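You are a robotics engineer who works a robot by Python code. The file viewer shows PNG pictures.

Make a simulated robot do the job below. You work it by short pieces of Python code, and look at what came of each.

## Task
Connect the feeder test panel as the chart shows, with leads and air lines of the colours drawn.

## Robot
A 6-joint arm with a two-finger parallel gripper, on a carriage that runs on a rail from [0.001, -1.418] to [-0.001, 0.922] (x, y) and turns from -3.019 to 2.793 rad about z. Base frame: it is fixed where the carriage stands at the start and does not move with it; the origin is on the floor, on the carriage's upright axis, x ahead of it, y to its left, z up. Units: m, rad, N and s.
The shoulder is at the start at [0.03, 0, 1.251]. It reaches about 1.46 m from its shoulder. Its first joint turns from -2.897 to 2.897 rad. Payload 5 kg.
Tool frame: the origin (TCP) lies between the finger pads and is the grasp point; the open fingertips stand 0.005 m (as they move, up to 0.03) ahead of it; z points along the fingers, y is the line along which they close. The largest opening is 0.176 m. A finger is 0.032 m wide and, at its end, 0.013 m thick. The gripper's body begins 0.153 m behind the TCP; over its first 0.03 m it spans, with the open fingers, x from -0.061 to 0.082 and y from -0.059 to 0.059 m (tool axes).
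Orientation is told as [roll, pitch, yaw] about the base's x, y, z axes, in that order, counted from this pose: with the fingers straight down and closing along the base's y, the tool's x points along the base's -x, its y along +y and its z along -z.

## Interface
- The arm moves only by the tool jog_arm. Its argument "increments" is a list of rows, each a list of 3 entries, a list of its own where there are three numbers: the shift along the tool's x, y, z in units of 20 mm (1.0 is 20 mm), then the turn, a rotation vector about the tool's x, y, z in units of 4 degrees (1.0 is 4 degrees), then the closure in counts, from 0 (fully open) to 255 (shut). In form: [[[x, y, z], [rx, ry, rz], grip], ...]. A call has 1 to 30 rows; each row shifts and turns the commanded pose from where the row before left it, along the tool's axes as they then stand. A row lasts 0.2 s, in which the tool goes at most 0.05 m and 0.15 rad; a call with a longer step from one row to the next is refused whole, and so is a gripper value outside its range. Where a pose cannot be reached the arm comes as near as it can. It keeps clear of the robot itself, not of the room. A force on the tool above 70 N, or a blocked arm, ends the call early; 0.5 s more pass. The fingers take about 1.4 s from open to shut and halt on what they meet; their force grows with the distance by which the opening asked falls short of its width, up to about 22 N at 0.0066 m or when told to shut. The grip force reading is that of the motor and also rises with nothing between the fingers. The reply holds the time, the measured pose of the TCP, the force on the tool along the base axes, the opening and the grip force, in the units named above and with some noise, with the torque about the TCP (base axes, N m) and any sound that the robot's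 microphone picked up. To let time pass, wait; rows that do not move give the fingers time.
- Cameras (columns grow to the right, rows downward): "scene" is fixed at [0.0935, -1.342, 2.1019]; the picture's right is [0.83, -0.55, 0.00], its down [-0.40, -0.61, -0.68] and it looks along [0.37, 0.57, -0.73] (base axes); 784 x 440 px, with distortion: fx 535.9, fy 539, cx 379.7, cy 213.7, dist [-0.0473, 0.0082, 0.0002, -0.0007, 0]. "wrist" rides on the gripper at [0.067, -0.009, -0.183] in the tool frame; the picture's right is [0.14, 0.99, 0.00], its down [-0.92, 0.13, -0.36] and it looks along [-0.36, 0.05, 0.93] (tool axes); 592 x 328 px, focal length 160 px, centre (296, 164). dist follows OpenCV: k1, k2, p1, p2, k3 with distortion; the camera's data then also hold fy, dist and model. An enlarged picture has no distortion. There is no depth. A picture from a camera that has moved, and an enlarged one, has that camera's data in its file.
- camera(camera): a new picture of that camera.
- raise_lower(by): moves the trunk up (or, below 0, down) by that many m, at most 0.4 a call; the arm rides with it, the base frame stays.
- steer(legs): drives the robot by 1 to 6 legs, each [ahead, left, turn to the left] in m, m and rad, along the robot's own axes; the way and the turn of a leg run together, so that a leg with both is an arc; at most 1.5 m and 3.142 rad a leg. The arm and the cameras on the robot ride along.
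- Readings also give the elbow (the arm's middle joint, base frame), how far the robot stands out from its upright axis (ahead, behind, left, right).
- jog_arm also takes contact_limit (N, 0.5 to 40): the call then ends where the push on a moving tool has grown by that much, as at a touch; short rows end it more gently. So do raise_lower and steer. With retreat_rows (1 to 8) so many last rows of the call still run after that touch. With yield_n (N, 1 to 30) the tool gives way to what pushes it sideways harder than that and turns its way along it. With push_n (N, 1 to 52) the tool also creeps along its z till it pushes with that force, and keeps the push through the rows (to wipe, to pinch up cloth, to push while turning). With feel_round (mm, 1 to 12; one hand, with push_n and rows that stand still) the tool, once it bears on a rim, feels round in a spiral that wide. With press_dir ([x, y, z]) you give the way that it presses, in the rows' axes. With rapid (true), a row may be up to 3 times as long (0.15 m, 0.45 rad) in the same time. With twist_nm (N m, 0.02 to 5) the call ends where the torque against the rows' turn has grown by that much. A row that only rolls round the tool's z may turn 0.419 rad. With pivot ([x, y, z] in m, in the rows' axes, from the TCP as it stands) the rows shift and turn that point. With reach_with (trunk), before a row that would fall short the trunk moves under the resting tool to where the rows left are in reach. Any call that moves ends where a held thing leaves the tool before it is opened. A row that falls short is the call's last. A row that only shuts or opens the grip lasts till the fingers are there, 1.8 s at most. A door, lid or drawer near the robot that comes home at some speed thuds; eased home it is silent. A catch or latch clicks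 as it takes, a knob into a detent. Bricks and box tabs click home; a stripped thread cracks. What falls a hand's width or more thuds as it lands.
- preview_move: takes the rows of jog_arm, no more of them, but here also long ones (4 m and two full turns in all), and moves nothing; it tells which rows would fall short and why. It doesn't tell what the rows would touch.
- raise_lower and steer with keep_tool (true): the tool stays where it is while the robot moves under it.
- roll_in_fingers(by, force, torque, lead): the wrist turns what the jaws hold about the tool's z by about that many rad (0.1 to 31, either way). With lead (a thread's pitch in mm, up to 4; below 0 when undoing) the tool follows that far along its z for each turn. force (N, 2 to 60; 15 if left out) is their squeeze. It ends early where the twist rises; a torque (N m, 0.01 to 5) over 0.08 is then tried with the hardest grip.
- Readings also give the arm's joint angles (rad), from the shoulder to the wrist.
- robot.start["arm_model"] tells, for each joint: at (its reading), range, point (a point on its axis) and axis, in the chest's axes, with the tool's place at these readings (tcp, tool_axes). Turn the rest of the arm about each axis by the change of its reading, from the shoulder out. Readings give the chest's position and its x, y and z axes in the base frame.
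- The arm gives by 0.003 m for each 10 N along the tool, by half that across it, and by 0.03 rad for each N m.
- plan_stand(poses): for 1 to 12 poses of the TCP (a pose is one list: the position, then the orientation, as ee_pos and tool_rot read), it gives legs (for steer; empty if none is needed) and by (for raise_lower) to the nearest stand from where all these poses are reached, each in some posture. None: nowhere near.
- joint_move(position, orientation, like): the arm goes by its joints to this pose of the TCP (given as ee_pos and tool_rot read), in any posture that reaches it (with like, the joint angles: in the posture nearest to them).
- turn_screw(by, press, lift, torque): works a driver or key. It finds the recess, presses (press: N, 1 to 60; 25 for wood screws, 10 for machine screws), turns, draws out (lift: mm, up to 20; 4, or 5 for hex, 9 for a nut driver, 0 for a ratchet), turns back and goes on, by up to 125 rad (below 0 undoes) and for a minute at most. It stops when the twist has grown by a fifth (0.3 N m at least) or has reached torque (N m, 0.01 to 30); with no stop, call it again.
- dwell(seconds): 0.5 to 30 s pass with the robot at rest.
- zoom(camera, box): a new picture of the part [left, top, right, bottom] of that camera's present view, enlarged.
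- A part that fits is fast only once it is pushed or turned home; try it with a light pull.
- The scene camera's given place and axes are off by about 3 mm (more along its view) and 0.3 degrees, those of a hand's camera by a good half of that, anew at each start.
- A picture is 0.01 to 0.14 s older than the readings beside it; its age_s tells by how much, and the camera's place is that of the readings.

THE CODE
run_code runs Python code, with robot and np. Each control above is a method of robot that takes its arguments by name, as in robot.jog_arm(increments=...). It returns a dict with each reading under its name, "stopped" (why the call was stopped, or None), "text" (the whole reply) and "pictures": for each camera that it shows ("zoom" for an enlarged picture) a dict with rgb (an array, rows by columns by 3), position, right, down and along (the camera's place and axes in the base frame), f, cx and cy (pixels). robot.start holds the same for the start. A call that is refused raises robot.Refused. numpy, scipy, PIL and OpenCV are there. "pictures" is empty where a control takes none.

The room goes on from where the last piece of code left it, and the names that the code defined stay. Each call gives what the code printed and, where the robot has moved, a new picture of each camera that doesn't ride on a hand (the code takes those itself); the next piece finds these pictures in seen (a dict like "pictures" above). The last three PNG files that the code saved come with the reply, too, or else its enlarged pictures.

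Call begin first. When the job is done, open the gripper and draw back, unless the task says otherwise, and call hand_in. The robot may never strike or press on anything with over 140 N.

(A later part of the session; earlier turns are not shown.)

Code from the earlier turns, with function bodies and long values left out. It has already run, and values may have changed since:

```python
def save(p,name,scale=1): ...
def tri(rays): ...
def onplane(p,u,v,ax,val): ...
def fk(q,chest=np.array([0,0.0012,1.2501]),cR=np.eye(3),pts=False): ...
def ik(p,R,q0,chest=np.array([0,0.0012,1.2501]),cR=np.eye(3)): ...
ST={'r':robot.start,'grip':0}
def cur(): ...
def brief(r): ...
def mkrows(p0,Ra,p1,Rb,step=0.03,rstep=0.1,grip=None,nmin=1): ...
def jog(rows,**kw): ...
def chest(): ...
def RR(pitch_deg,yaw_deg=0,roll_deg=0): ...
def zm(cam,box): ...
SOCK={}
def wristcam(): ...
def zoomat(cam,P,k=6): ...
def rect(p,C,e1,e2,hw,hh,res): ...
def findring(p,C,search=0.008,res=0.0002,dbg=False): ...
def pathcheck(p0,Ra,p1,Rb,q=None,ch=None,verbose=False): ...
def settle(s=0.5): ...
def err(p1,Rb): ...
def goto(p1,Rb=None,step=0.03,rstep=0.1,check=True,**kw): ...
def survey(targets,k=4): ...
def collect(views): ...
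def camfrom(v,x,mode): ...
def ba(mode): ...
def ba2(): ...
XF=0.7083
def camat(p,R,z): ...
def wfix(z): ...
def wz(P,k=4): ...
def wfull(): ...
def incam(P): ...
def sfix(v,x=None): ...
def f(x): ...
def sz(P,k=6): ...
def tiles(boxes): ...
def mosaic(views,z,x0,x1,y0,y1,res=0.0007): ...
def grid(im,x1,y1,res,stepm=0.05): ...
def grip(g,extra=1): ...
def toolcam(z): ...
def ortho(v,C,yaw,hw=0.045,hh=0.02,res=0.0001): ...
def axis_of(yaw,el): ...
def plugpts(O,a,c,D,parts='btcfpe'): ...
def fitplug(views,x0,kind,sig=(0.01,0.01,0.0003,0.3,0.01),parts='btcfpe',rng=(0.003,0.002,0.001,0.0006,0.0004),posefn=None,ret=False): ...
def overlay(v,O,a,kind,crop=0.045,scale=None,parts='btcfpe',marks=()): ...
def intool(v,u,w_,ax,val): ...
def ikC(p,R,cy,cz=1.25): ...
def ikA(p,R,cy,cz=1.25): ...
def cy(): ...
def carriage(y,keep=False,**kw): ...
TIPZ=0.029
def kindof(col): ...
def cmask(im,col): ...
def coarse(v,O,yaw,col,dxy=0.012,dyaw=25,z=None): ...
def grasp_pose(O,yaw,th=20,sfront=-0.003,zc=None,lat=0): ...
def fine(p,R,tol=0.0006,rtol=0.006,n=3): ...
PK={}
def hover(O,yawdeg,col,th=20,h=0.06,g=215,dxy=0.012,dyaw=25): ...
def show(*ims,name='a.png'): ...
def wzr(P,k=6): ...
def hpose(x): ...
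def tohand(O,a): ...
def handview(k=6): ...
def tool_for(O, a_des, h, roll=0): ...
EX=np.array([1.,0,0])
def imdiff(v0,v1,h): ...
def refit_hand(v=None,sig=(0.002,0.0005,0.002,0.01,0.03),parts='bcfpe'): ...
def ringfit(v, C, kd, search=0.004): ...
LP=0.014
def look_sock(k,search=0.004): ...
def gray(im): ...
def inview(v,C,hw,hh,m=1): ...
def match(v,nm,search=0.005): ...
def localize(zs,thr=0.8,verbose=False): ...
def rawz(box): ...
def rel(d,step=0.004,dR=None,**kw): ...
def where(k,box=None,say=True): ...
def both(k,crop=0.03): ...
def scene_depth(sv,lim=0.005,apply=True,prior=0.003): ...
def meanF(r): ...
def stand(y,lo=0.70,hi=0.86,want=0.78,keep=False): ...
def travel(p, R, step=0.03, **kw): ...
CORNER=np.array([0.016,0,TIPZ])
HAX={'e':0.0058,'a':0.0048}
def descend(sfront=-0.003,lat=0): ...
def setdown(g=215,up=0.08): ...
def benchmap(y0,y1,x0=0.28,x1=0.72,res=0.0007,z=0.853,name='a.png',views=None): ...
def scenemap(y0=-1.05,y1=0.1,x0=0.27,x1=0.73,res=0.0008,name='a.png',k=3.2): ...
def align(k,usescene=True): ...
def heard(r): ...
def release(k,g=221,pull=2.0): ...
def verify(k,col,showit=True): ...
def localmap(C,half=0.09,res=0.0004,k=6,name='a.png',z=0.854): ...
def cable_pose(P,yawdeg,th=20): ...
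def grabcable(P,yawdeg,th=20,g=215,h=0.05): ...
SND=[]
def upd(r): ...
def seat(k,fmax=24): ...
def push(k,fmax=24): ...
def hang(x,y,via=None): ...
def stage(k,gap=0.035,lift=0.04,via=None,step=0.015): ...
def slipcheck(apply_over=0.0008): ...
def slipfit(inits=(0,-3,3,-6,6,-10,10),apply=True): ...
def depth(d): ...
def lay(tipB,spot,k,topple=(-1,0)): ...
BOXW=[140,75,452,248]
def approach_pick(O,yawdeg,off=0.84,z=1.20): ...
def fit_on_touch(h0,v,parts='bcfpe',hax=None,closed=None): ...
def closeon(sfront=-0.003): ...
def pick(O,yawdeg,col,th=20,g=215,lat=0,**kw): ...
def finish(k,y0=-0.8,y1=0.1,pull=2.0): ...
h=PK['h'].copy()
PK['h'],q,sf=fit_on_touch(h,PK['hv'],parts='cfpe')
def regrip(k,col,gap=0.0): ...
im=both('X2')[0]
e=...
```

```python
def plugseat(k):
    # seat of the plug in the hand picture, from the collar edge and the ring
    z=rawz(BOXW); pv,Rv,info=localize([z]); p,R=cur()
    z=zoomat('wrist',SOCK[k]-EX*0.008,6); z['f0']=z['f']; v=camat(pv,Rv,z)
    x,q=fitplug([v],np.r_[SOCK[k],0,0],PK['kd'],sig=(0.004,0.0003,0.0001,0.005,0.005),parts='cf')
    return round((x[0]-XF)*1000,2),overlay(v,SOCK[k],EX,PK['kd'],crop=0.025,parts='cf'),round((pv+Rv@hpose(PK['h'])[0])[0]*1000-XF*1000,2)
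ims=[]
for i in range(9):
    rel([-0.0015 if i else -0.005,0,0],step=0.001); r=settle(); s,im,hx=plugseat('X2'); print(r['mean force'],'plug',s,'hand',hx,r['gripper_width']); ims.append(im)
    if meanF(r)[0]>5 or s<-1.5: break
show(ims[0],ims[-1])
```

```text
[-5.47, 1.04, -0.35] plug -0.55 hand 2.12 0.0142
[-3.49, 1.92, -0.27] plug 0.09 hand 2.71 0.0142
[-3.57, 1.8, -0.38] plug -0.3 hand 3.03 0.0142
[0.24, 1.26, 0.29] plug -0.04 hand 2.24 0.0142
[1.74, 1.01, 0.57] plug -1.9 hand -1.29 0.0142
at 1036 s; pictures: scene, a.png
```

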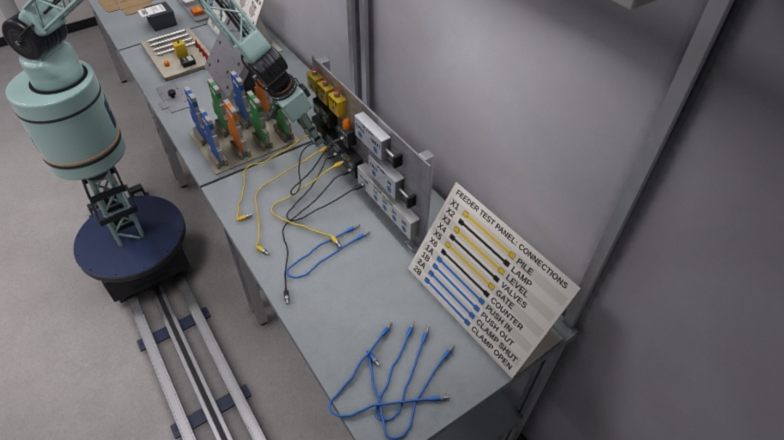

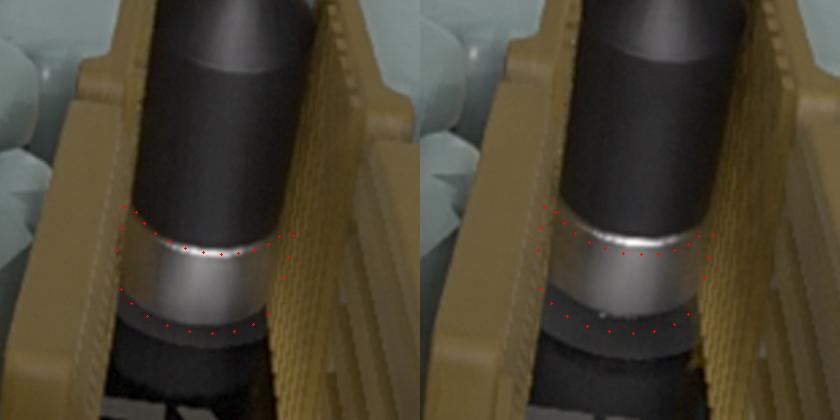

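```python
BOXW=[110,75,482,281]
ims=[]
for i in range(5):
    rel([-0.001,0,0],step=0.0005); r=settle(); s,im,hx=plugseat('X2'); print(r['mean force'],'plug',s,'hand',hx,r['gripper_width'],r['ee_pos']); ims.append(im)
    if meanF(r)[0]>6 or s<-5: break
show(ims[-1],rawz(BOXW)['rgb'])
```

```text
[1.63, 1.39, 0.63] plug -1.66 hand -0.67 0.0142 [0.6798, -0.0504, 0.96]
[2.56, 0.77, 0.77] plug -3.22 hand -3.08 0.0142 [0.6795, -0.051, 0.9591]
[-1.16, -0.01, 0.31] plug -4.56 hand -5.29 0.0142 [0.677, -0.0516, 0.9596]
[-1.18, 0.01, 0.16] plug 3.72 hand -5.97 0.0142 [0.6763, -0.0501, 0.9594]
[-0.67, -0.75, 0.58] plug -5.18 hand -6.72 0.0142 [0.6759, -0.0502, 0.9598]
at 1056 s; pictures: scene, a.png
```

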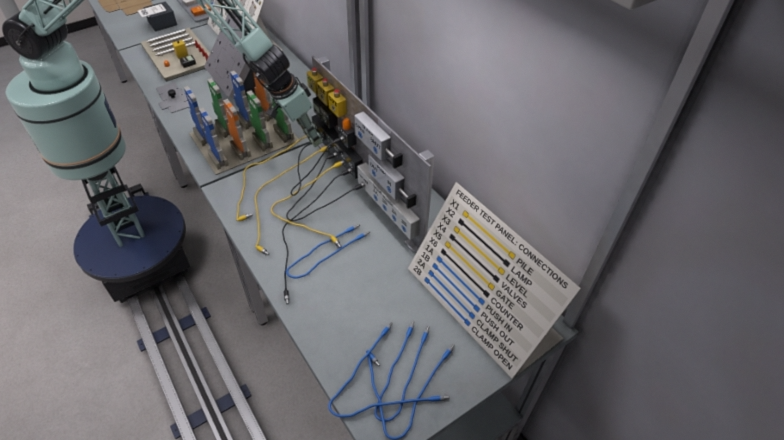

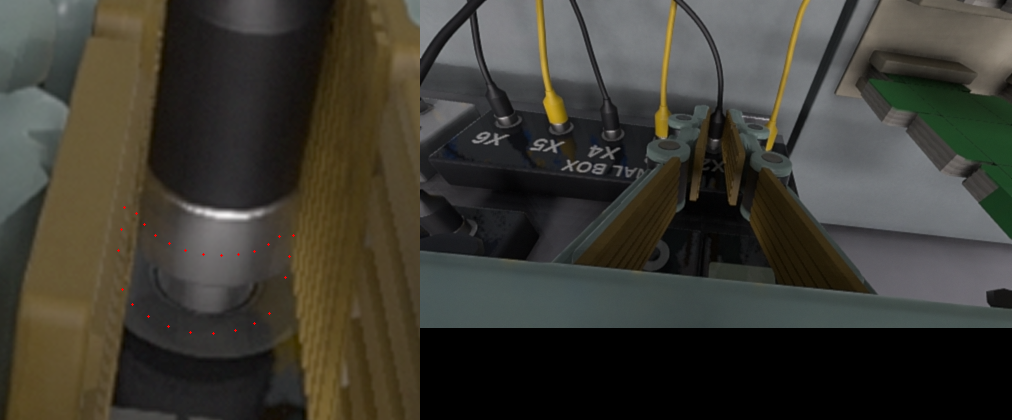

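```python
grip(228); rel([-0.0035,0,0],step=0.001); settle(); v0=handview(); r=grip(255,extra=2); r=settle(); print(r['gripper_width'],r['mean force'])
h,v=refit_hand(sig=(0.003,0.0003,0.001,0.003,0.003),parts='cf')
for i in range(16):
    r=rel([0.001,0,0],step=0.0005); r=settle(); print(r['mean force'],r['ee_pos'][0],r['gripper_width'])
    if meanF(r)[0]<-17: break
s,im,hx=plugseat('X2'); print(s,hx)
show(overlay(v0,*hpose(PK['h']),'e',crop=0.03,parts='cf'),im)
```

```text
0.0139 [-0.13, 0.8, 0.35]
hand fit [-0.0198  0.0006  0.0345] [ 0. 20.] {'rms': 0.17457885396427983, 'n': 26, 'N': 26}
[-2.49, 1.06, 0.81] 0.6717 0.0139
[-2.66, 0.76, 1.2] 0.6721 0.0139
[-5.26, 1.75, 1.23] 0.6735 0.0139
[-3.1, 1.46, 1.14] 0.6759 0.0139
[-2.6, 1.28, 1.24] 0.6759 0.0139
[-4.11, 1.84, 0.64] 0.6781 0.0139
[-4.6, 0.33, 1.45] 0.6797 0.0139
[-3.99, 1.96, 0.8] 0.6796 0.0139
[-5.03, 1.97, 1.96] 0.6807 0.0139
[-6.35, 0.69, 0.88] 0.6824 0.0139
[-5.59, 1.26, 1.33] 0.6826 0.0139
[-5.82, -0.1, 0.58] 0.6826 0.0139
[-8.37, 2.15, 1.09] 0.6826 0.0139
[-10.59, 0.79, 1.37] 0.6841 0.0139
[-14.97, 2.74, 0.33] 0.6827 0.0139
[-17.42, 0.93, 1.23] 0.6846 0.0139
0.73 1.92
at 1093 s; pictures: scene, a.png
```

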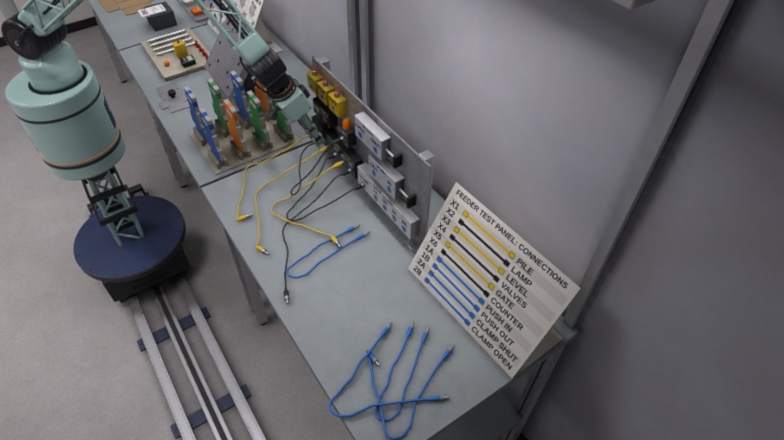

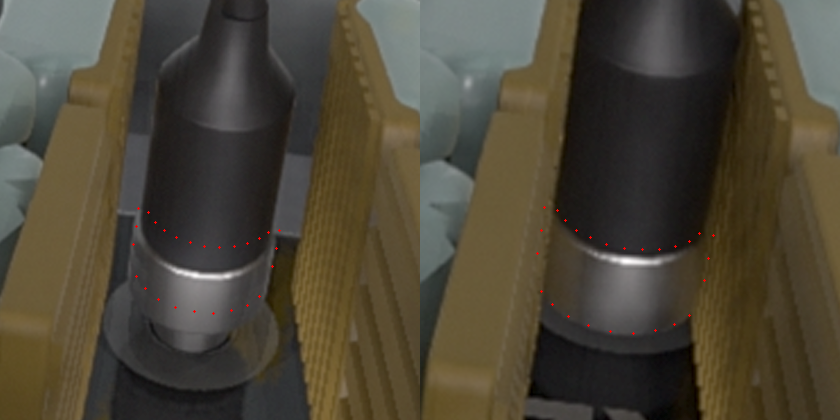

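```python
for i in range(4): brief(settle())
rel([-0.005,0,0],step=0.001)
for i in range(5): brief(settle())
show(sz(SOCK['X2']+[-0.05,-0.03,0.02],6)['rgb'],wfull()['rgb'])
```

```text
t=1098.0 p=[0.6846, -0.0515, 0.9607] rot=[0.005, -0.289, 0.002] F=[-21.9, -0.6, 4.1] T=[-0.31, 1.08, -0.25] w=0.0139 gf=21.8 stop=None ['mean force: [-19.18, -0.19, 0.95]']
t=1098.8 p=[0.6839, -0.0509, 0.9604] rot=[-0.008, -0.328, 0.011] F=[-17.9, 5.2, -4.9] T=[-0.29, -2.27, 0.06] w=0.0139 gf=21.1 stop=None ['mean force: [-18.72, 1.31, -0.32]']
t=1099.8 p=[0.682, -0.0507, 0.958] rot=[0.004, -0.372, 0.001] F=[-17.0, -3.6, -0.3] T=[0.53, 0.5, 0.01] w=0.0139 gf=21.9 stop=None ['mean force: [-18.38, 2.41, 0.02]']
t=1100.7 p=[0.6837, -0.0509, 0.9603] rot=[0.005, -0.291, 0.0] F=[-19.5, -3.1, 2.1] T=[-0.1, 1.38, -0.12] w=0.0139 gf=21.9 stop=None ['mean force: [-19.13, -0.27, 0.98]']
t=1103.5 p=[0.683, -0.051, 0.9604] rot=[0.007, -0.34, 0.003] F=[-5.8, -4.5, 2.2] T=[0.46, 1.47, 0.13] w=0.0139 gf=21.5 stop=None ['mean force: [-4.51, 0.07, 0.63]']
t=1104.3 p=[0.683, -0.051, 0.9604] rot=[0.009, -0.335, 0.004] F=[-3.5, -3.4, 2.3] T=[0.43, 1.31, 0.12] w=0.0139 gf=21.8 stop=None ['mean force: [-4.5, 0.1, 0.9]']
t=1105.1 p=[0.683, -0.051, 0.9605] rot=[0.009, -0.332, 0.003] F=[-3.1, -4.5, 2.5] T=[0.43, 1.27, 0.06] w=0.0139 gf=21.8 stop=None ['mean force: [-4.6, 0.05, 0.61]']
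t=1106.0 p=[0.6833, -0.0508, 0.9607] rot=[0.0, -0.324, 0.009] F=[-5.1, 0.4, 0.7] T=[-0.38, -0.31, -0.13] w=0.0139 gf=22.1 stop=None ['mean force: [-4.93, 0.62, 0.97]']
t=1107.0 p=[0.6832, -0.0516, 0.9594] rot=[0.003, -0.353, 0.004] F=[-6.5, -1.7, -0.5] T=[0.44, 1.22, 0.11] w=0.0139 gf=22.1 stop=None ['mean force: [-4.67, 0.86, 0.74]']
at 1109 s; pictures: scene, a.png
```

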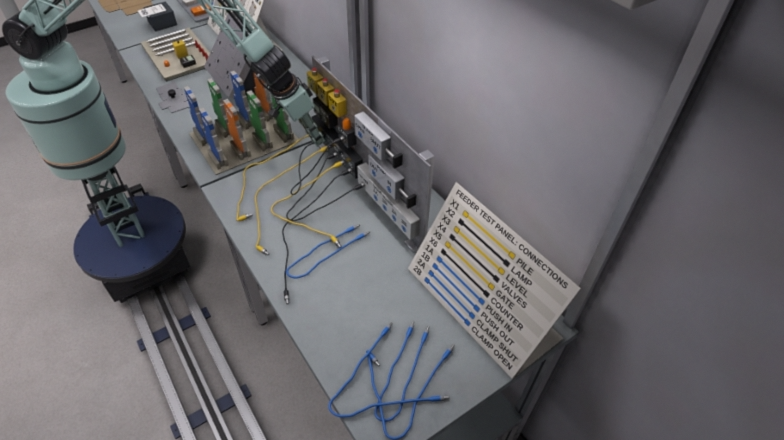

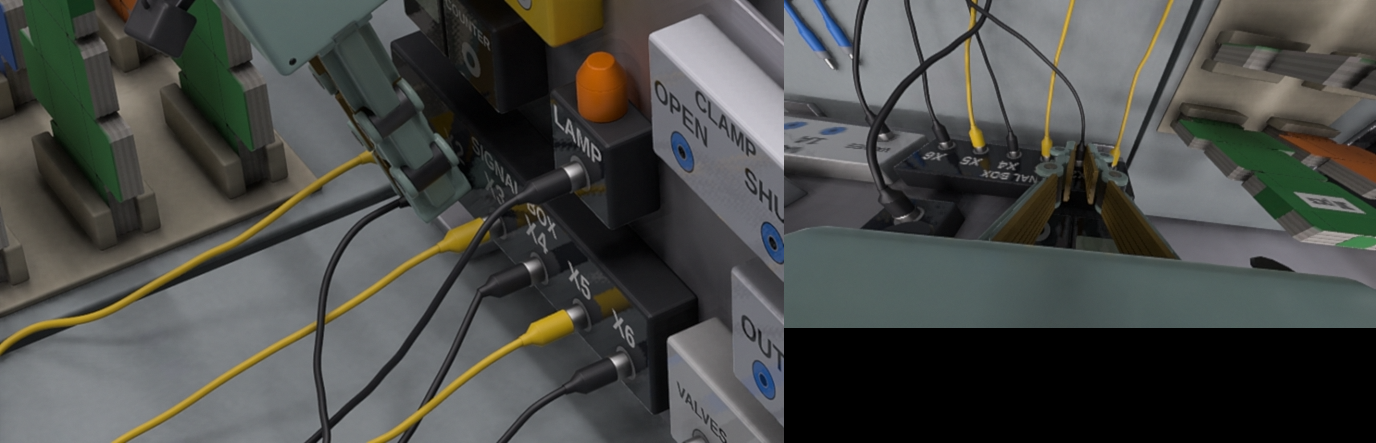

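```python
rel([-0.002,0,0],step=0.001); r=grip(221)
for i in range(4): brief(settle())
rel([-0.003,0,0],step=0.001)
for i in range(3): brief(settle())
s,im,hx=plugseat('X2'); print(s,hx); show(im,sz(SOCK['X2']+[-0.05,-0.03,0.02],6)['rgb'])
```

```text
t=1112.3 p=[0.6829, -0.0509, 0.9607] rot=[0.007, -0.326, 0.006] F=[0.1, 0.4, 0.1] T=[-0.01, -0.02, 0.0] w=0.0228 gf=0.1 stop=None ['mean force: [-0.09, -0.15, 0.02]']
t=1112.8 p=[0.6829, -0.0509, 0.9607] rot=[0.007, -0.326, 0.006] F=[0.3, 0.3, -0.3] T=[0.01, 0.0, -0.03] w=0.0228 gf=0.1 stop=None ['mean force: [-0.24, 0.28, 0.28]']
t=1113.3 p=[0.6829, -0.0509, 0.9607] rot=[0.007, -0.326, 0.006] F=[0.3, 0.2, -0.2] T=[-0.03, 0.01, 0.0] w=0.0228 gf=0.0 stop=None ['mean force: [0.14, 0.25, 0.12]']
t=1113.8 p=[0.6829, -0.0509, 0.9607] rot=[0.007, -0.326, 0.006] F=[-0.5, 0.0, -0.7] T=[0.0, 0.04, -0.07] w=0.0228 gf=0.1 stop=None ['mean force: [0.26, -0.46, 0.03]']
t=1115.8 p=[0.678, -0.0514, 0.9584] rot=[-0.006, -0.347, -0.001] F=[-0.4, 0.0, -0.4] T=[0.01, -0.01, -0.02] w=0.0228 gf=0.1 stop=None ['mean force: [0.32, 0.4, 0.19]']
t=1116.3 p=[0.678, -0.0514, 0.9584] rot=[-0.006, -0.347, -0.001] F=[0.3, -0.4, 0.5] T=[-0.01, 0.0, -0.02] w=0.0228 gf=0.0 stop=None ['mean force: [0.17, -0.3, 0.07]']
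t=1116.8 p=[0.678, -0.0514, 0.9584] rot=[-0.006, -0.347, -0.001] F=[0.4, 0.4, -0.6] T=[-0.01, -0.04, 0.01] w=0.0228 gf=0.0 stop=None ['mean force: [0.53, -0.01, -0.24]']
-0.29 -0.83
at 1117 s; pictures: scene, a.png
```

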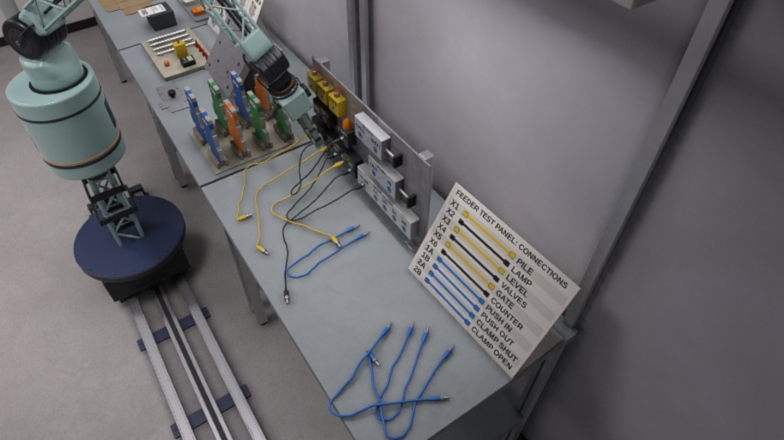

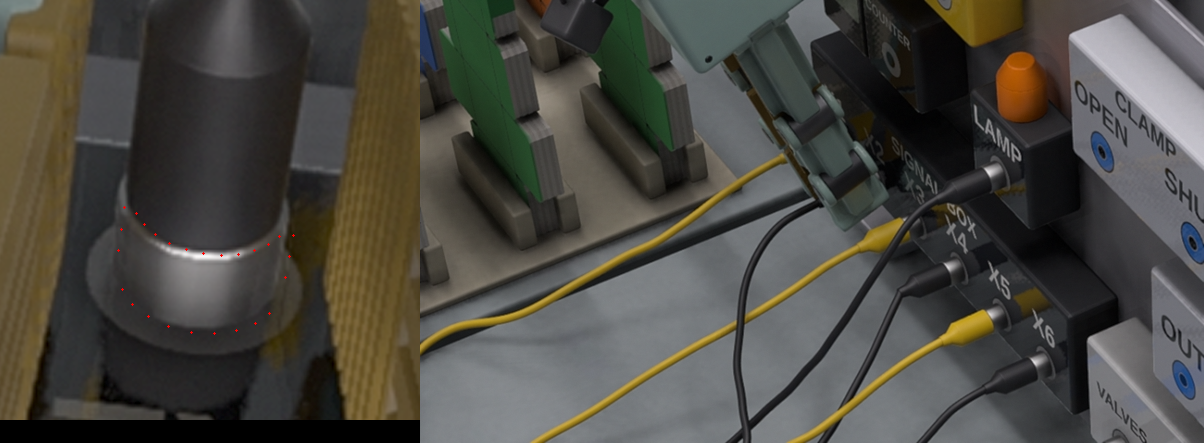

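```python
print('offset',cy()-cur()[0][1],ST['r']['joint angles'])
p,R=cur(); rel(-R[:,2]*0.035+[-0.004,0,0],step=0.006); rel([-0.02,0,0.04],step=0.012)
carriage(SOCK['X2'][1]+0.80,keep=True)
regrip('X2','k',0.0); print(ST['r']['joint angles'])
for i in range(2): brief(settle())
for i in range(4):
    rel([-0.001,0,0],step=0.0005); r=settle(); brief(r)
    if meanF(r)[0]>4.5: break
s,im,hx=plugseat('X2'); print(s,hx); show(im)
```

```text
offset 0.6585 [0.888, 0.89, 0.0, 1.616, 0.599, 0.482, -1.4]
7 [ 0.0139  0.0028 -0.0328]
stopped None
X2 tip-sock mm [12.98  1.33  0.28] axis [-5. -2.] n=4 rms=0.03 d=[ 0.71 -0.91 -0.23]
X2 tip-sock mm [14.1  -0.62  0.31] axis [-5. -2.] n=4 rms=0.02 d=[ 0.63 -0.57  0.4 ]
0.0141 [0.22, -0.24, 0.07]
X2 tip-sock mm [14.1  -0.61  0.32] axis [-4. -2.] n=4 rms=0.02 d=[ 0.64 -0.55  0.51]
[0.983, 1.028, 0.0, 1.257, 0.449, 0.707, -1.297]
t=1134.3 p=[0.6804, -0.051, 0.9606] rot=[-0.001, -0.347, -0.004] F=[0.7, 0.4, 0.4] T=[-0.03, -0.01, 0.03] w=0.0141 gf=21.4 stop=None ['mean force: [0.18, -0.08, -0.16]']
t=1134.8 p=[0.6804, -0.051, 0.9606] rot=[-0.001, -0.347, -0.004] F=[0.4, -0.2, -0.7] T=[0.03, -0.01, -0.01] w=0.0141 gf=21.6 stop=None ['mean force: [0.13, -0.22, -0.06]']
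t=1135.8 p=[0.6804, -0.051, 0.9606] rot=[-0.001, -0.347, -0.004] F=[0.5, 0.2, 0.4] T=[-0.01, -0.02, -0.02] w=0.0141 gf=21.5 stop=None ['mean force: [0.0, 0.17, -0.21]']
t=1137.0 p=[0.6803, -0.0509, 0.9604] rot=[-0.001, -0.353, -0.005] F=[3.6, 0.4, 2.2] T=[-0.01, -0.11, -0.02] w=0.0141 gf=21.0 stop=None ['mean force: [3.53, 0.4, 1.9]']
t=1138.0 p=[0.6803, -0.0509, 0.9604] rot=[-0.001, -0.353, -0.005] F=[3.7, 0.5, 0.5] T=[-0.03, -0.08, 0.0] w=0.0141 gf=21.4 stop=None ['mean force: [3.76, 0.15, 0.1]']
t=1139.1 p=[0.6802, -0.0509, 0.9603] rot=[0.001, -0.355, -0.005] F=[7.1, 0.4, 0.7] T=[0.05, -0.2, 0.0] w=0.0141 gf=21.7 stop=None ['mean force: [7.69, 0.64, -0.05]']
-0.63 -0.16
at 1139 s; pictures: scene, a.png
```

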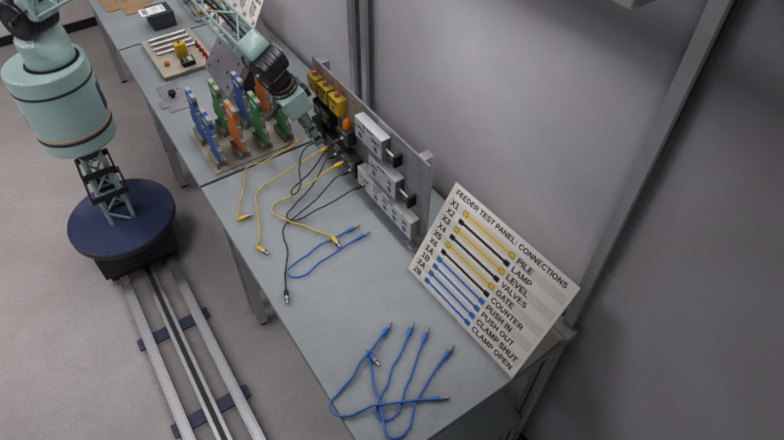

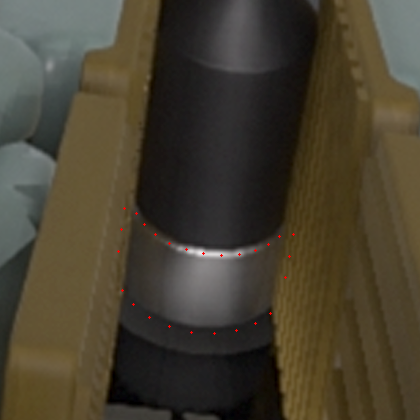

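```python
for i in range(6):
    rel([0.003,0,0],step=0.001); r=settle(); print(r['mean force'],r['wrist_torque'],r['tool_rot'])
    if meanF(r)[0]<-15: break
print(release('X2'))
def stage(k,gap=0.035,lift=0.04,via=None,step=0.015):
    tp,tR=tool_for(SOCK[k]-EX*(LP+gap),EX,PK['h'])
    if lift: rel([0,0,lift],step=0.008)
    for pt in (via or []): goto(pt[0],pt[1],step=step)
    p,R=cur()
    if not(0.64<=cy()-tp[1]<=0.90): carriage(np.clip(tp[1]+0.80,p[1]+0.62,p[1]+0.93),keep=True)
    goto(tp-EX*0.02+[0,0,0.005],tR,step=step)
    if not(0.77<=cy()-tp[1]<=0.85): carriage(tp[1]+0.80,keep=True)
    goto(tp,tR,step=0.008); settle()
    if np.linalg.norm(err(tp,tR)[1])>0.005: rel([0,0,0],dR=tR@cur()[1].T); settle()
    return align(k)
def seat(k,fmax=22):
    n0=len(SND);log=[]
    for i in range(12):
        r=rel([0.003,0,0],step=0.001); r2=settle(); F=meanF(r2); log.append(F.round(1).tolist())
        if abs(r2['wrist_torque'][1]+0.027*F[0])>0.45: print('CHATTER?',r2['wrist_torque'],r2['tool_rot'])
        if (len(SND)>n0 and F[0]<-12) or F[0]<-fmax: break
        lat=np.array([0,F[1],F[2]])
        if np.linalg.norm(lat)>4: rel(np.clip(lat*0.00012,-0.0007,0.0007))
    e,ax,info=where(k); print('forces',log); PK['e']=e; PK['F']=F
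    return len(SND)>n0 and e[0]>0.012
```

```text
[1.75, 1.71, 0.67] [0.04, -0.07, 0.04] [0.003, -0.35, -0.004]
[-2.84, 0.63, 0.48] [0.0, 0.04, 0.01] [-0.001, -0.347, -0.007]
[-9.58, 0.87, 0.32] [-0.02, 0.19, 0.04] [0.0, -0.34, -0.004]
[-18.12, 3.24, 1.03] [0.1, 0.43, 0.06] [0.006, -0.333, -0.006]
X2 tip-sock mm [14.75 -0.12  0.35] axis [-4.  3.] n=4 rms=0.03 d=[-0.54  0.1   0.23]
pull test [-2.6, -0.5, 3.6]
X2 seat mm [ 0.   0.2 -0.1] [ 1.  -0.3] {'rms': 0.16889787978774762, 'n': 35, 'N': 35} 7
True
at 1154 s; pictures: scene, a.png
```

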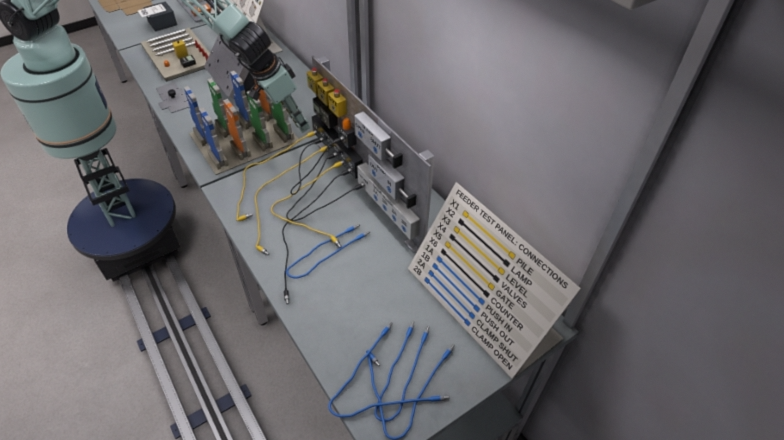

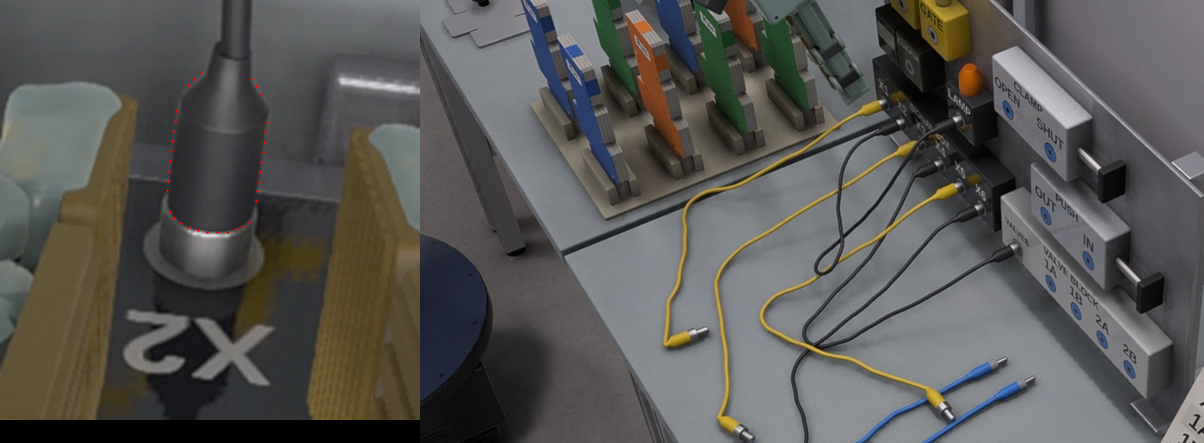

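```python
BOXW=[140,75,452,248]
approach_pick([0.545,-0.365],-57,off=0.87,z=1.22)
im=grabcable([0.527,-0.340],-57)
rel([0,0,0.075],step=0.008); settle(); s1=sz([0.5,-0.42,0.88],4.5)
rel([-0.01,-0.15,0],step=0.008); settle(1); s2=sz([0.5,-0.42,0.88],4.5); print(ST['r']['joint angles'])
show(s1['rgb'],s2['rgb'])
```

```text
stand 0.87 [1.058, 0.733, 0.0, 1.401, 0.038, 0.654, -0.089]
touch True [-2.4 -0.6 -0.3]
closed 0.004 24.8
[1.141, 1.115, 0.0, 1.042, 0.084, 0.63, -0.206]
at 1183 s; pictures: scene, a.png
```

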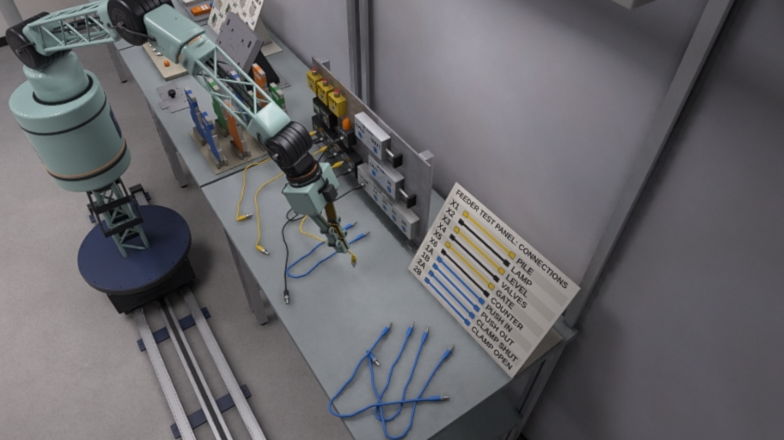

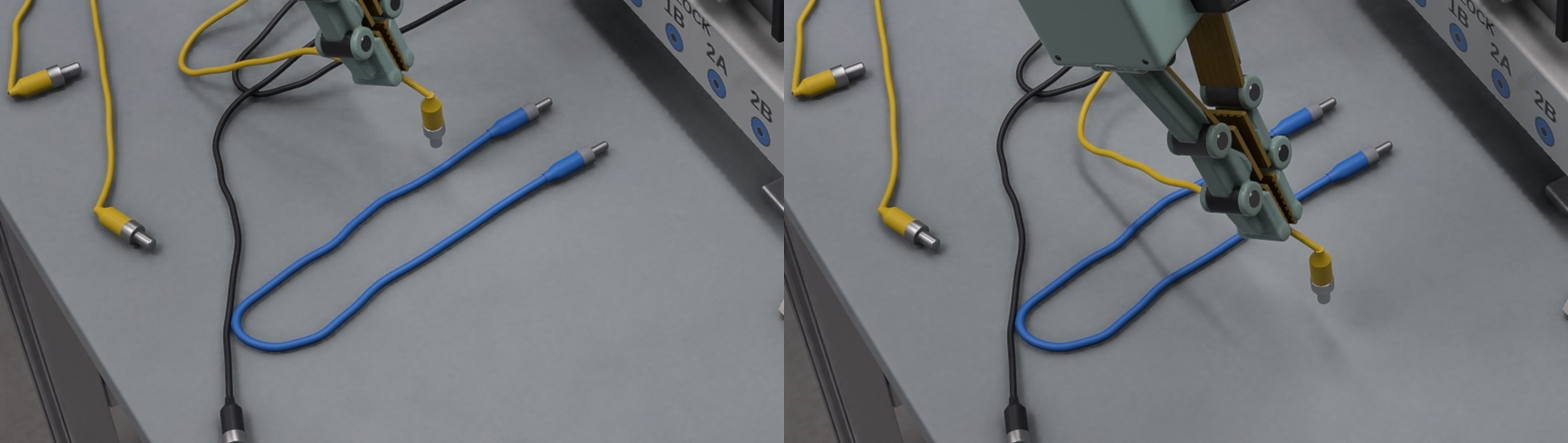

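```python
carriage(cy()-0.17,keep=True)
rel([0.015,-0.03,0],step=0.006); settle(1)
rel([-0.003,0.004,-0.018],step=0.004); rel([-0.024,0.036,-0.048],step=0.004); setdown(up=0.12)
goto([0.48,-0.38,1.2],RR(20,-50)); settle(); localmap([0.52,-0.50],half=0.09);
```

```text
set down True [ 0.5038 -0.4852  0.8809]
at 1207 s; pictures: scene, a.png
```

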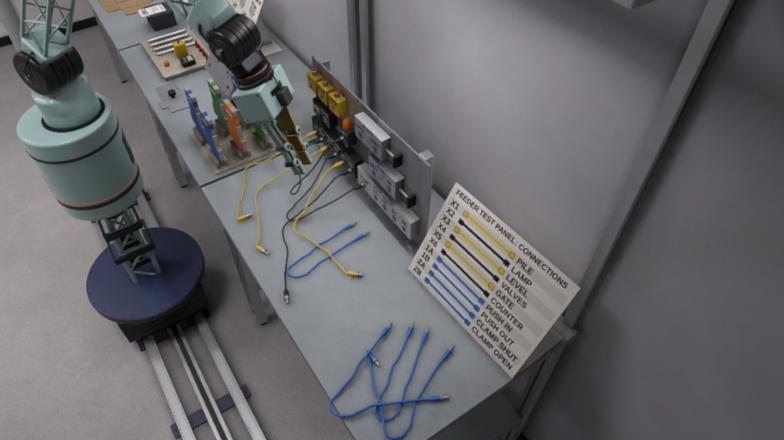

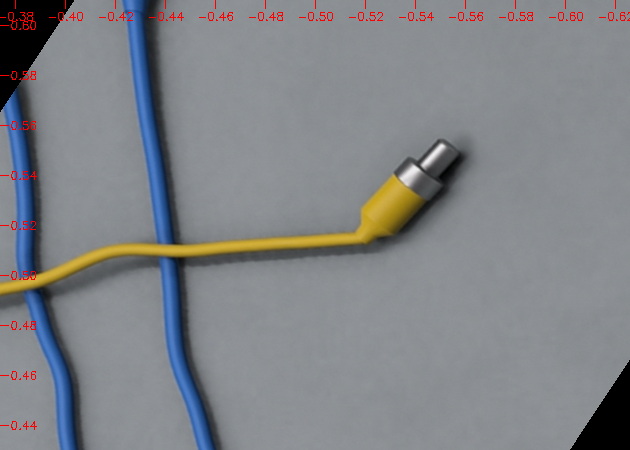

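```python
if pick([0.542,-0.545],-42,'y'):
    rel([0,0.015,0.06],step=0.008); goto([0.52,-0.45,1.10],RR(20,-20),step=0.012); goto([0.52,-0.40,1.17],RR(20,0),step=0.012)
    carriage(cy()+0.25); settle(); brief(ST['r'])
    stage('GATE',lift=0,step=0.012); save(sz([0.55,-0.17,1.02],3),'c.png')
```

```text
plug [ 0.5418 -0.5469  0.855 ] yaw -43.2 el 0.1 score 0.98 {'rms': 0.10394855976971928, 'n': 65, 'N': 69}
refit [ 0.5433 -0.5468  0.8546] [-43.2   0.2] {'rms': 0.07590095967213853, 'n': 62, 'N': 69}
down True [-1.6 -0.8  0.1] [-0.21, 0.01, 0.25]
open: front corner -2.4 lateral 0.2 side 0.1 {'rms': 0.06129034094737529, 'n': 56, 'N': 63}
closed 0.014 21.9 [-0.22, -0.26, -0.14]
in hand [-0.0166  0.0005  0.0347] [-0.1 20. ] front corner -2.5 {'rms': 0.12210906148183387, 'n': 44, 'N': 45}
t=1228.9 p=[0.5199, -0.145, 1.1683] rot=[-0.002, -0.345, 0.0] F=[-0.2, 0.0, 0.1] T=[0.0, 0.02, 0.01] w=0.014 gf=21.7 stop=None ['mean force: [-0.08, 0.24, -0.19]']
GATE tip-sock mm [-33.93  -0.01   0.63] axis [-2. -6.] n=8 rms=0.06 d=[ 0.35 -0.81 -0.44]
slip: along 0.12 lat -0.01 ang [-0.1  0.9] tip [ 0.08 -0.05  0.57] {'rms': 0.1287516278598318, 'n': 44, 'N': 45}
GATE tip-sock mm [-12.32   0.98   0.54] axis [-2. -6.] n=8 rms=0.03 d=[ 0.07  0.5  -0.81]
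GATE tip-sock mm [-5.11 -0.78 -1.24] axis [-2. -6.] n=7 rms=0.04 d=[-0.12  0.23  0.4 ]
depth fix mm 0.6 per edge [np.float64(0.3), np.float64(1.3), np.float64(-1.8)] score [4.6 6.  3.1]
at 1239 s; pictures: scene, p.png, a.png, c.png
```

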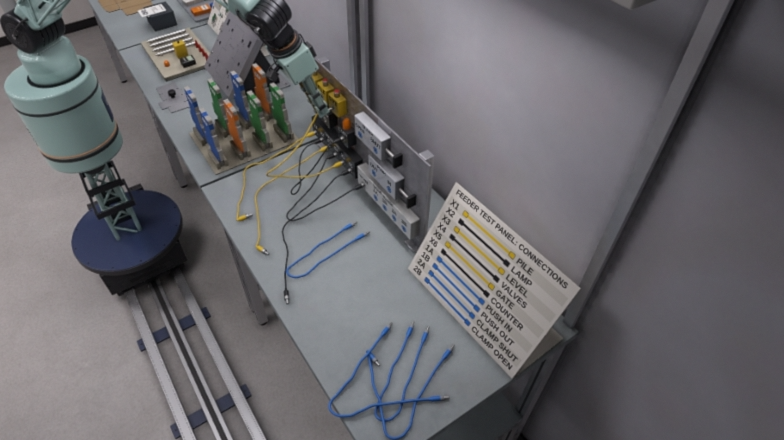

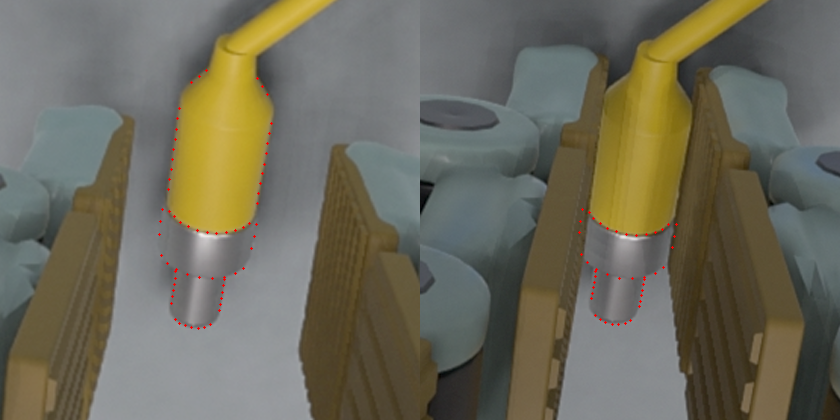

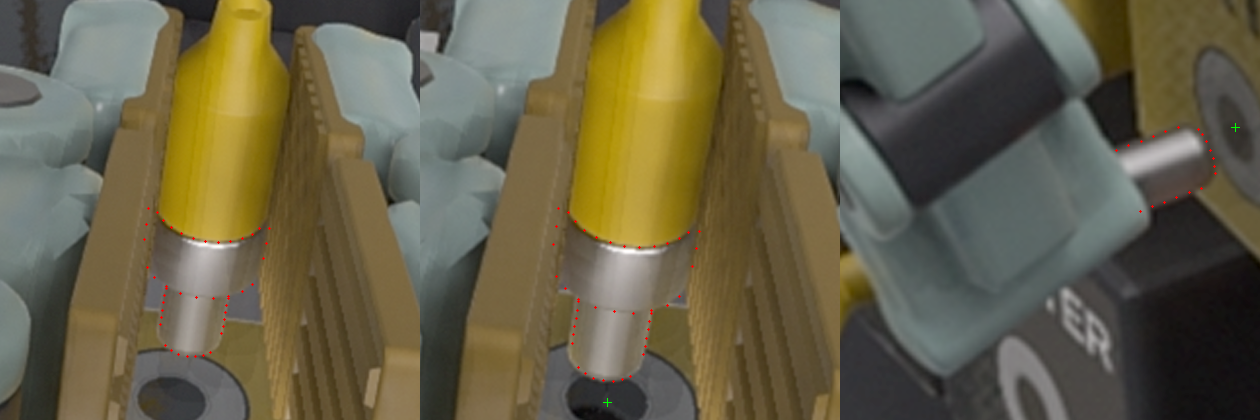

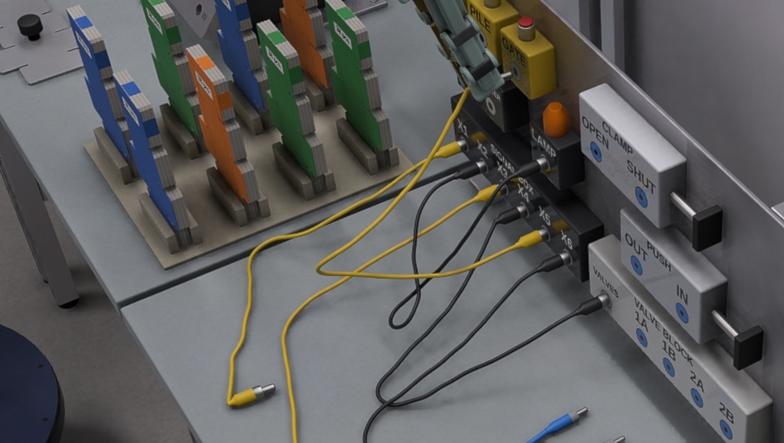

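```python
finish('GATE')
```

```text
GATE tip-sock mm [-2.    0.28  0.5 ] axis [-2. -6.] n=9 rms=0.03 d=[-0.01 -0.01  0.25]
GATE tip-sock mm [-1.99  0.3   0.46] axis [-2. -6.] n=9 rms=0.03 d=[0.   0.01 0.21]
GATE tip-sock mm [ 6.21  0.05 -0.33] axis [ -1. -10.] n=9 rms=0.05 d=[0.3  0.   0.57]
push False [-2.81  0.58  0.16]
   >> 1248.8 heard: snap
GATE tip-sock mm [14.4  -0.08 -0.36] axis [  6. -15.] n=10 rms=0.05 d=[-0.37 -0.95 -0.36]
forces [[-5.1, 1.4, -0.6], [-8.0, 1.3, -2.0], [-12.7, 0.4, -2.4], [-9.8, -0.3, -3.3], [-16.3, 1.5, -2.4]]
pushed True
GATE tip-sock mm [14.46 -0.01 -0.26] axis [4. 1.] n=10 rms=0.05 d=[-0.24 -0.96 -0.41]
pull test [-5.8, -1.5, 5.2]
GATE seat mm [ 0.1 -0.2 -0. ] [ 0.1 -0.1] {'rms': 0.013174414764727256, 'n': 35, 'N': 35} 10
released True
at 1261 s; pictures: scene, a.png, m.png
```

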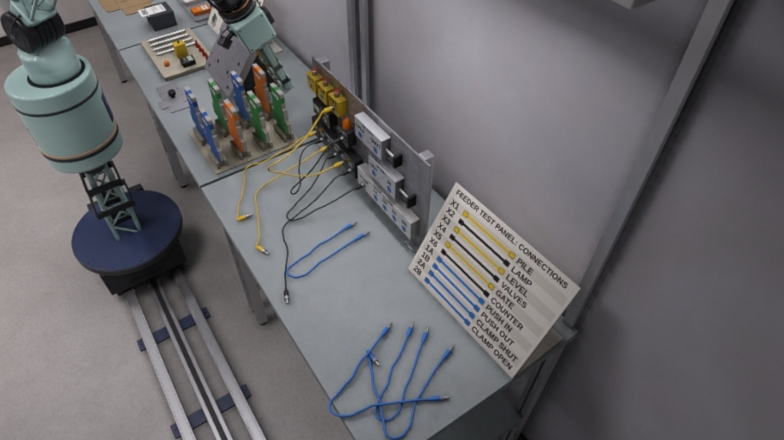

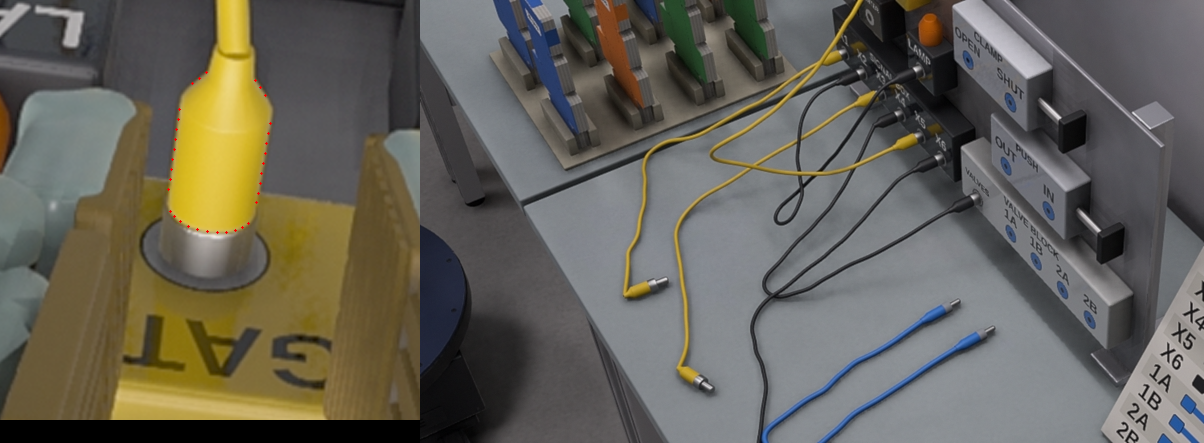

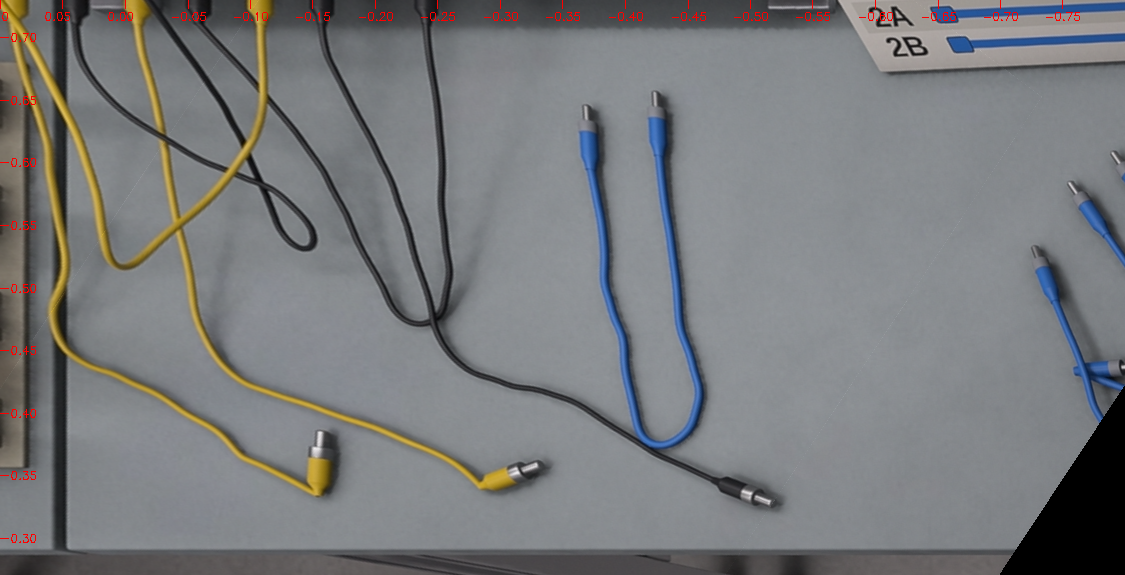

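```python
approach_pick([0.333,-0.502],-116,off=0.85,z=1.22)
if pick([0.333,-0.502],-116,'k'):
    rel([0.02,0.02,0.06],step=0.008); goto([0.42,-0.42,1.08],RR(20,-80),step=0.012); goto([0.47,-0.36,1.18],RR(20,0),step=0.012)
    carriage(cy()+0.27); settle(); brief(ST['r'])
    goto([0.52,-0.075,1.18],RR(20),step=0.012); settle(); save(sz([0.55,-0.12,1.02],3.5),'c.png'); save(wfull(),'b.png',1.5)
```

```text
stand 0.85 [1.117, 0.656, 0.0, 1.557, -0.403, 0.75, 1.178]
plug [ 0.3318 -0.5109  0.8551] yaw -111.3 el 0.1 score 0.75 {'rms': 0.09600057739926116, 'n': 58, 'N': 69}
refit [ 0.3318 -0.5097  0.8545] [-111.8    0.1] {'rms': 0.14692768785843963, 'n': 60, 'N': 69}
down True [-0.3 -1.5  1. ] [-0.11, -0.14, 0.73]
open: front corner -1.8 lateral -0.3 side 0.1 {'rms': 0.18208053886202355, 'n': 53, 'N': 69}
closed 0.0139 21.6 [0.06, -0.11, -0.18]
in hand [-0.017   0.0006  0.0348] [-0.1 19.8] front corner -2.9 {'rms': 0.12084659175415013, 'n': 42, 'N': 45}
t=1290.8 p=[0.4724, -0.0947, 1.1791] rot=[0.002, -0.343, 0.015] F=[0.3, -0.4, 0.4] T=[0.01, 0.01, 0.0] w=0.0139 gf=21.4 stop=None ['mean force: [-0.21, -0.54, 0.05]']
at 1293 s; pictures: scene, p.png, c.png, b.png
```

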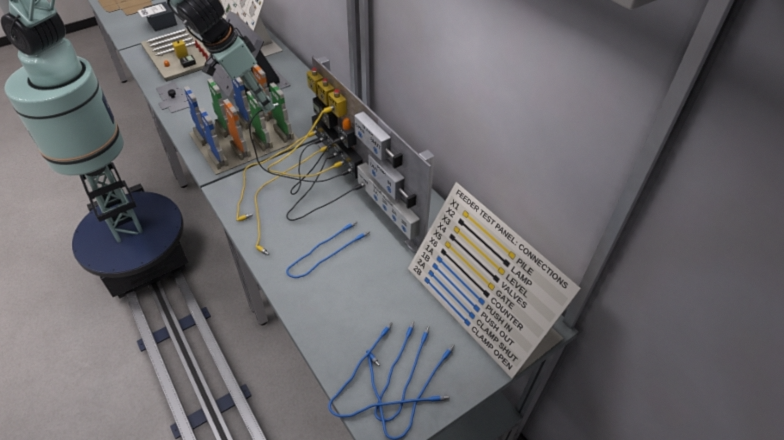

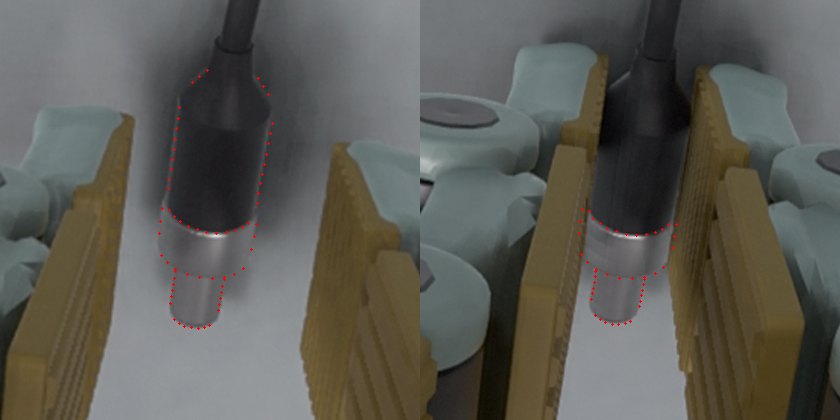

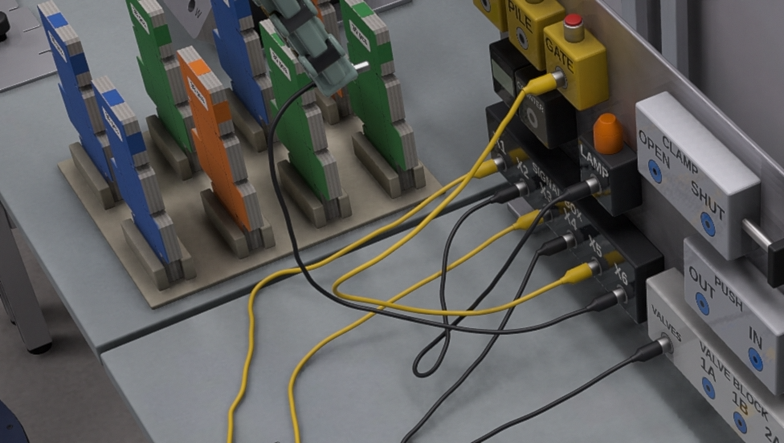

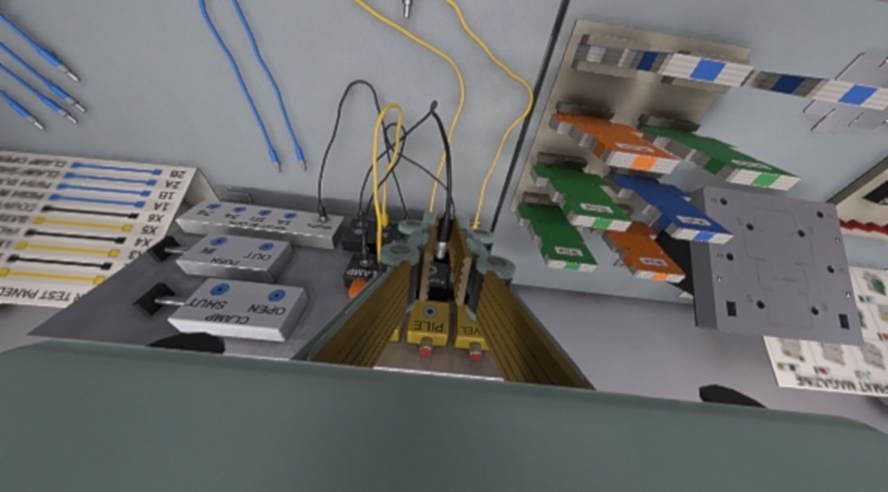

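```python
stage('COUNTER',lift=0,step=0.012)
```

```text
COUNTER tip-sock mm [-33.84  -0.42  -0.44] axis [1. 4.] n=3 rms=0.05 d=[ 1.3  -1.21  0.69]
slip: along -0.13 lat -0.06 ang [-0.4  0.3] tip [ 0.19 -0.28  0.13] {'rms': 0.11781369977861195, 'n': 44, 'N': 45}
COUNTER tip-sock mm [-12.76   0.62  -0.58] axis [1. 4.] n=5 rms=0.04 d=[-1.32 -0.15 -0.25]
COUNTER tip-sock mm [-5.38  0.36 -0.58] axis [1. 4.] n=6 rms=0.05 d=[-0.53 -0.11 -0.92]
depth fix mm 0.4 per edge [np.float64(-5.0), np.float64(1.4), np.float64(-2.1)] score [3.  6.6 3.3]
at 1303 s; pictures: scene, a.png
```

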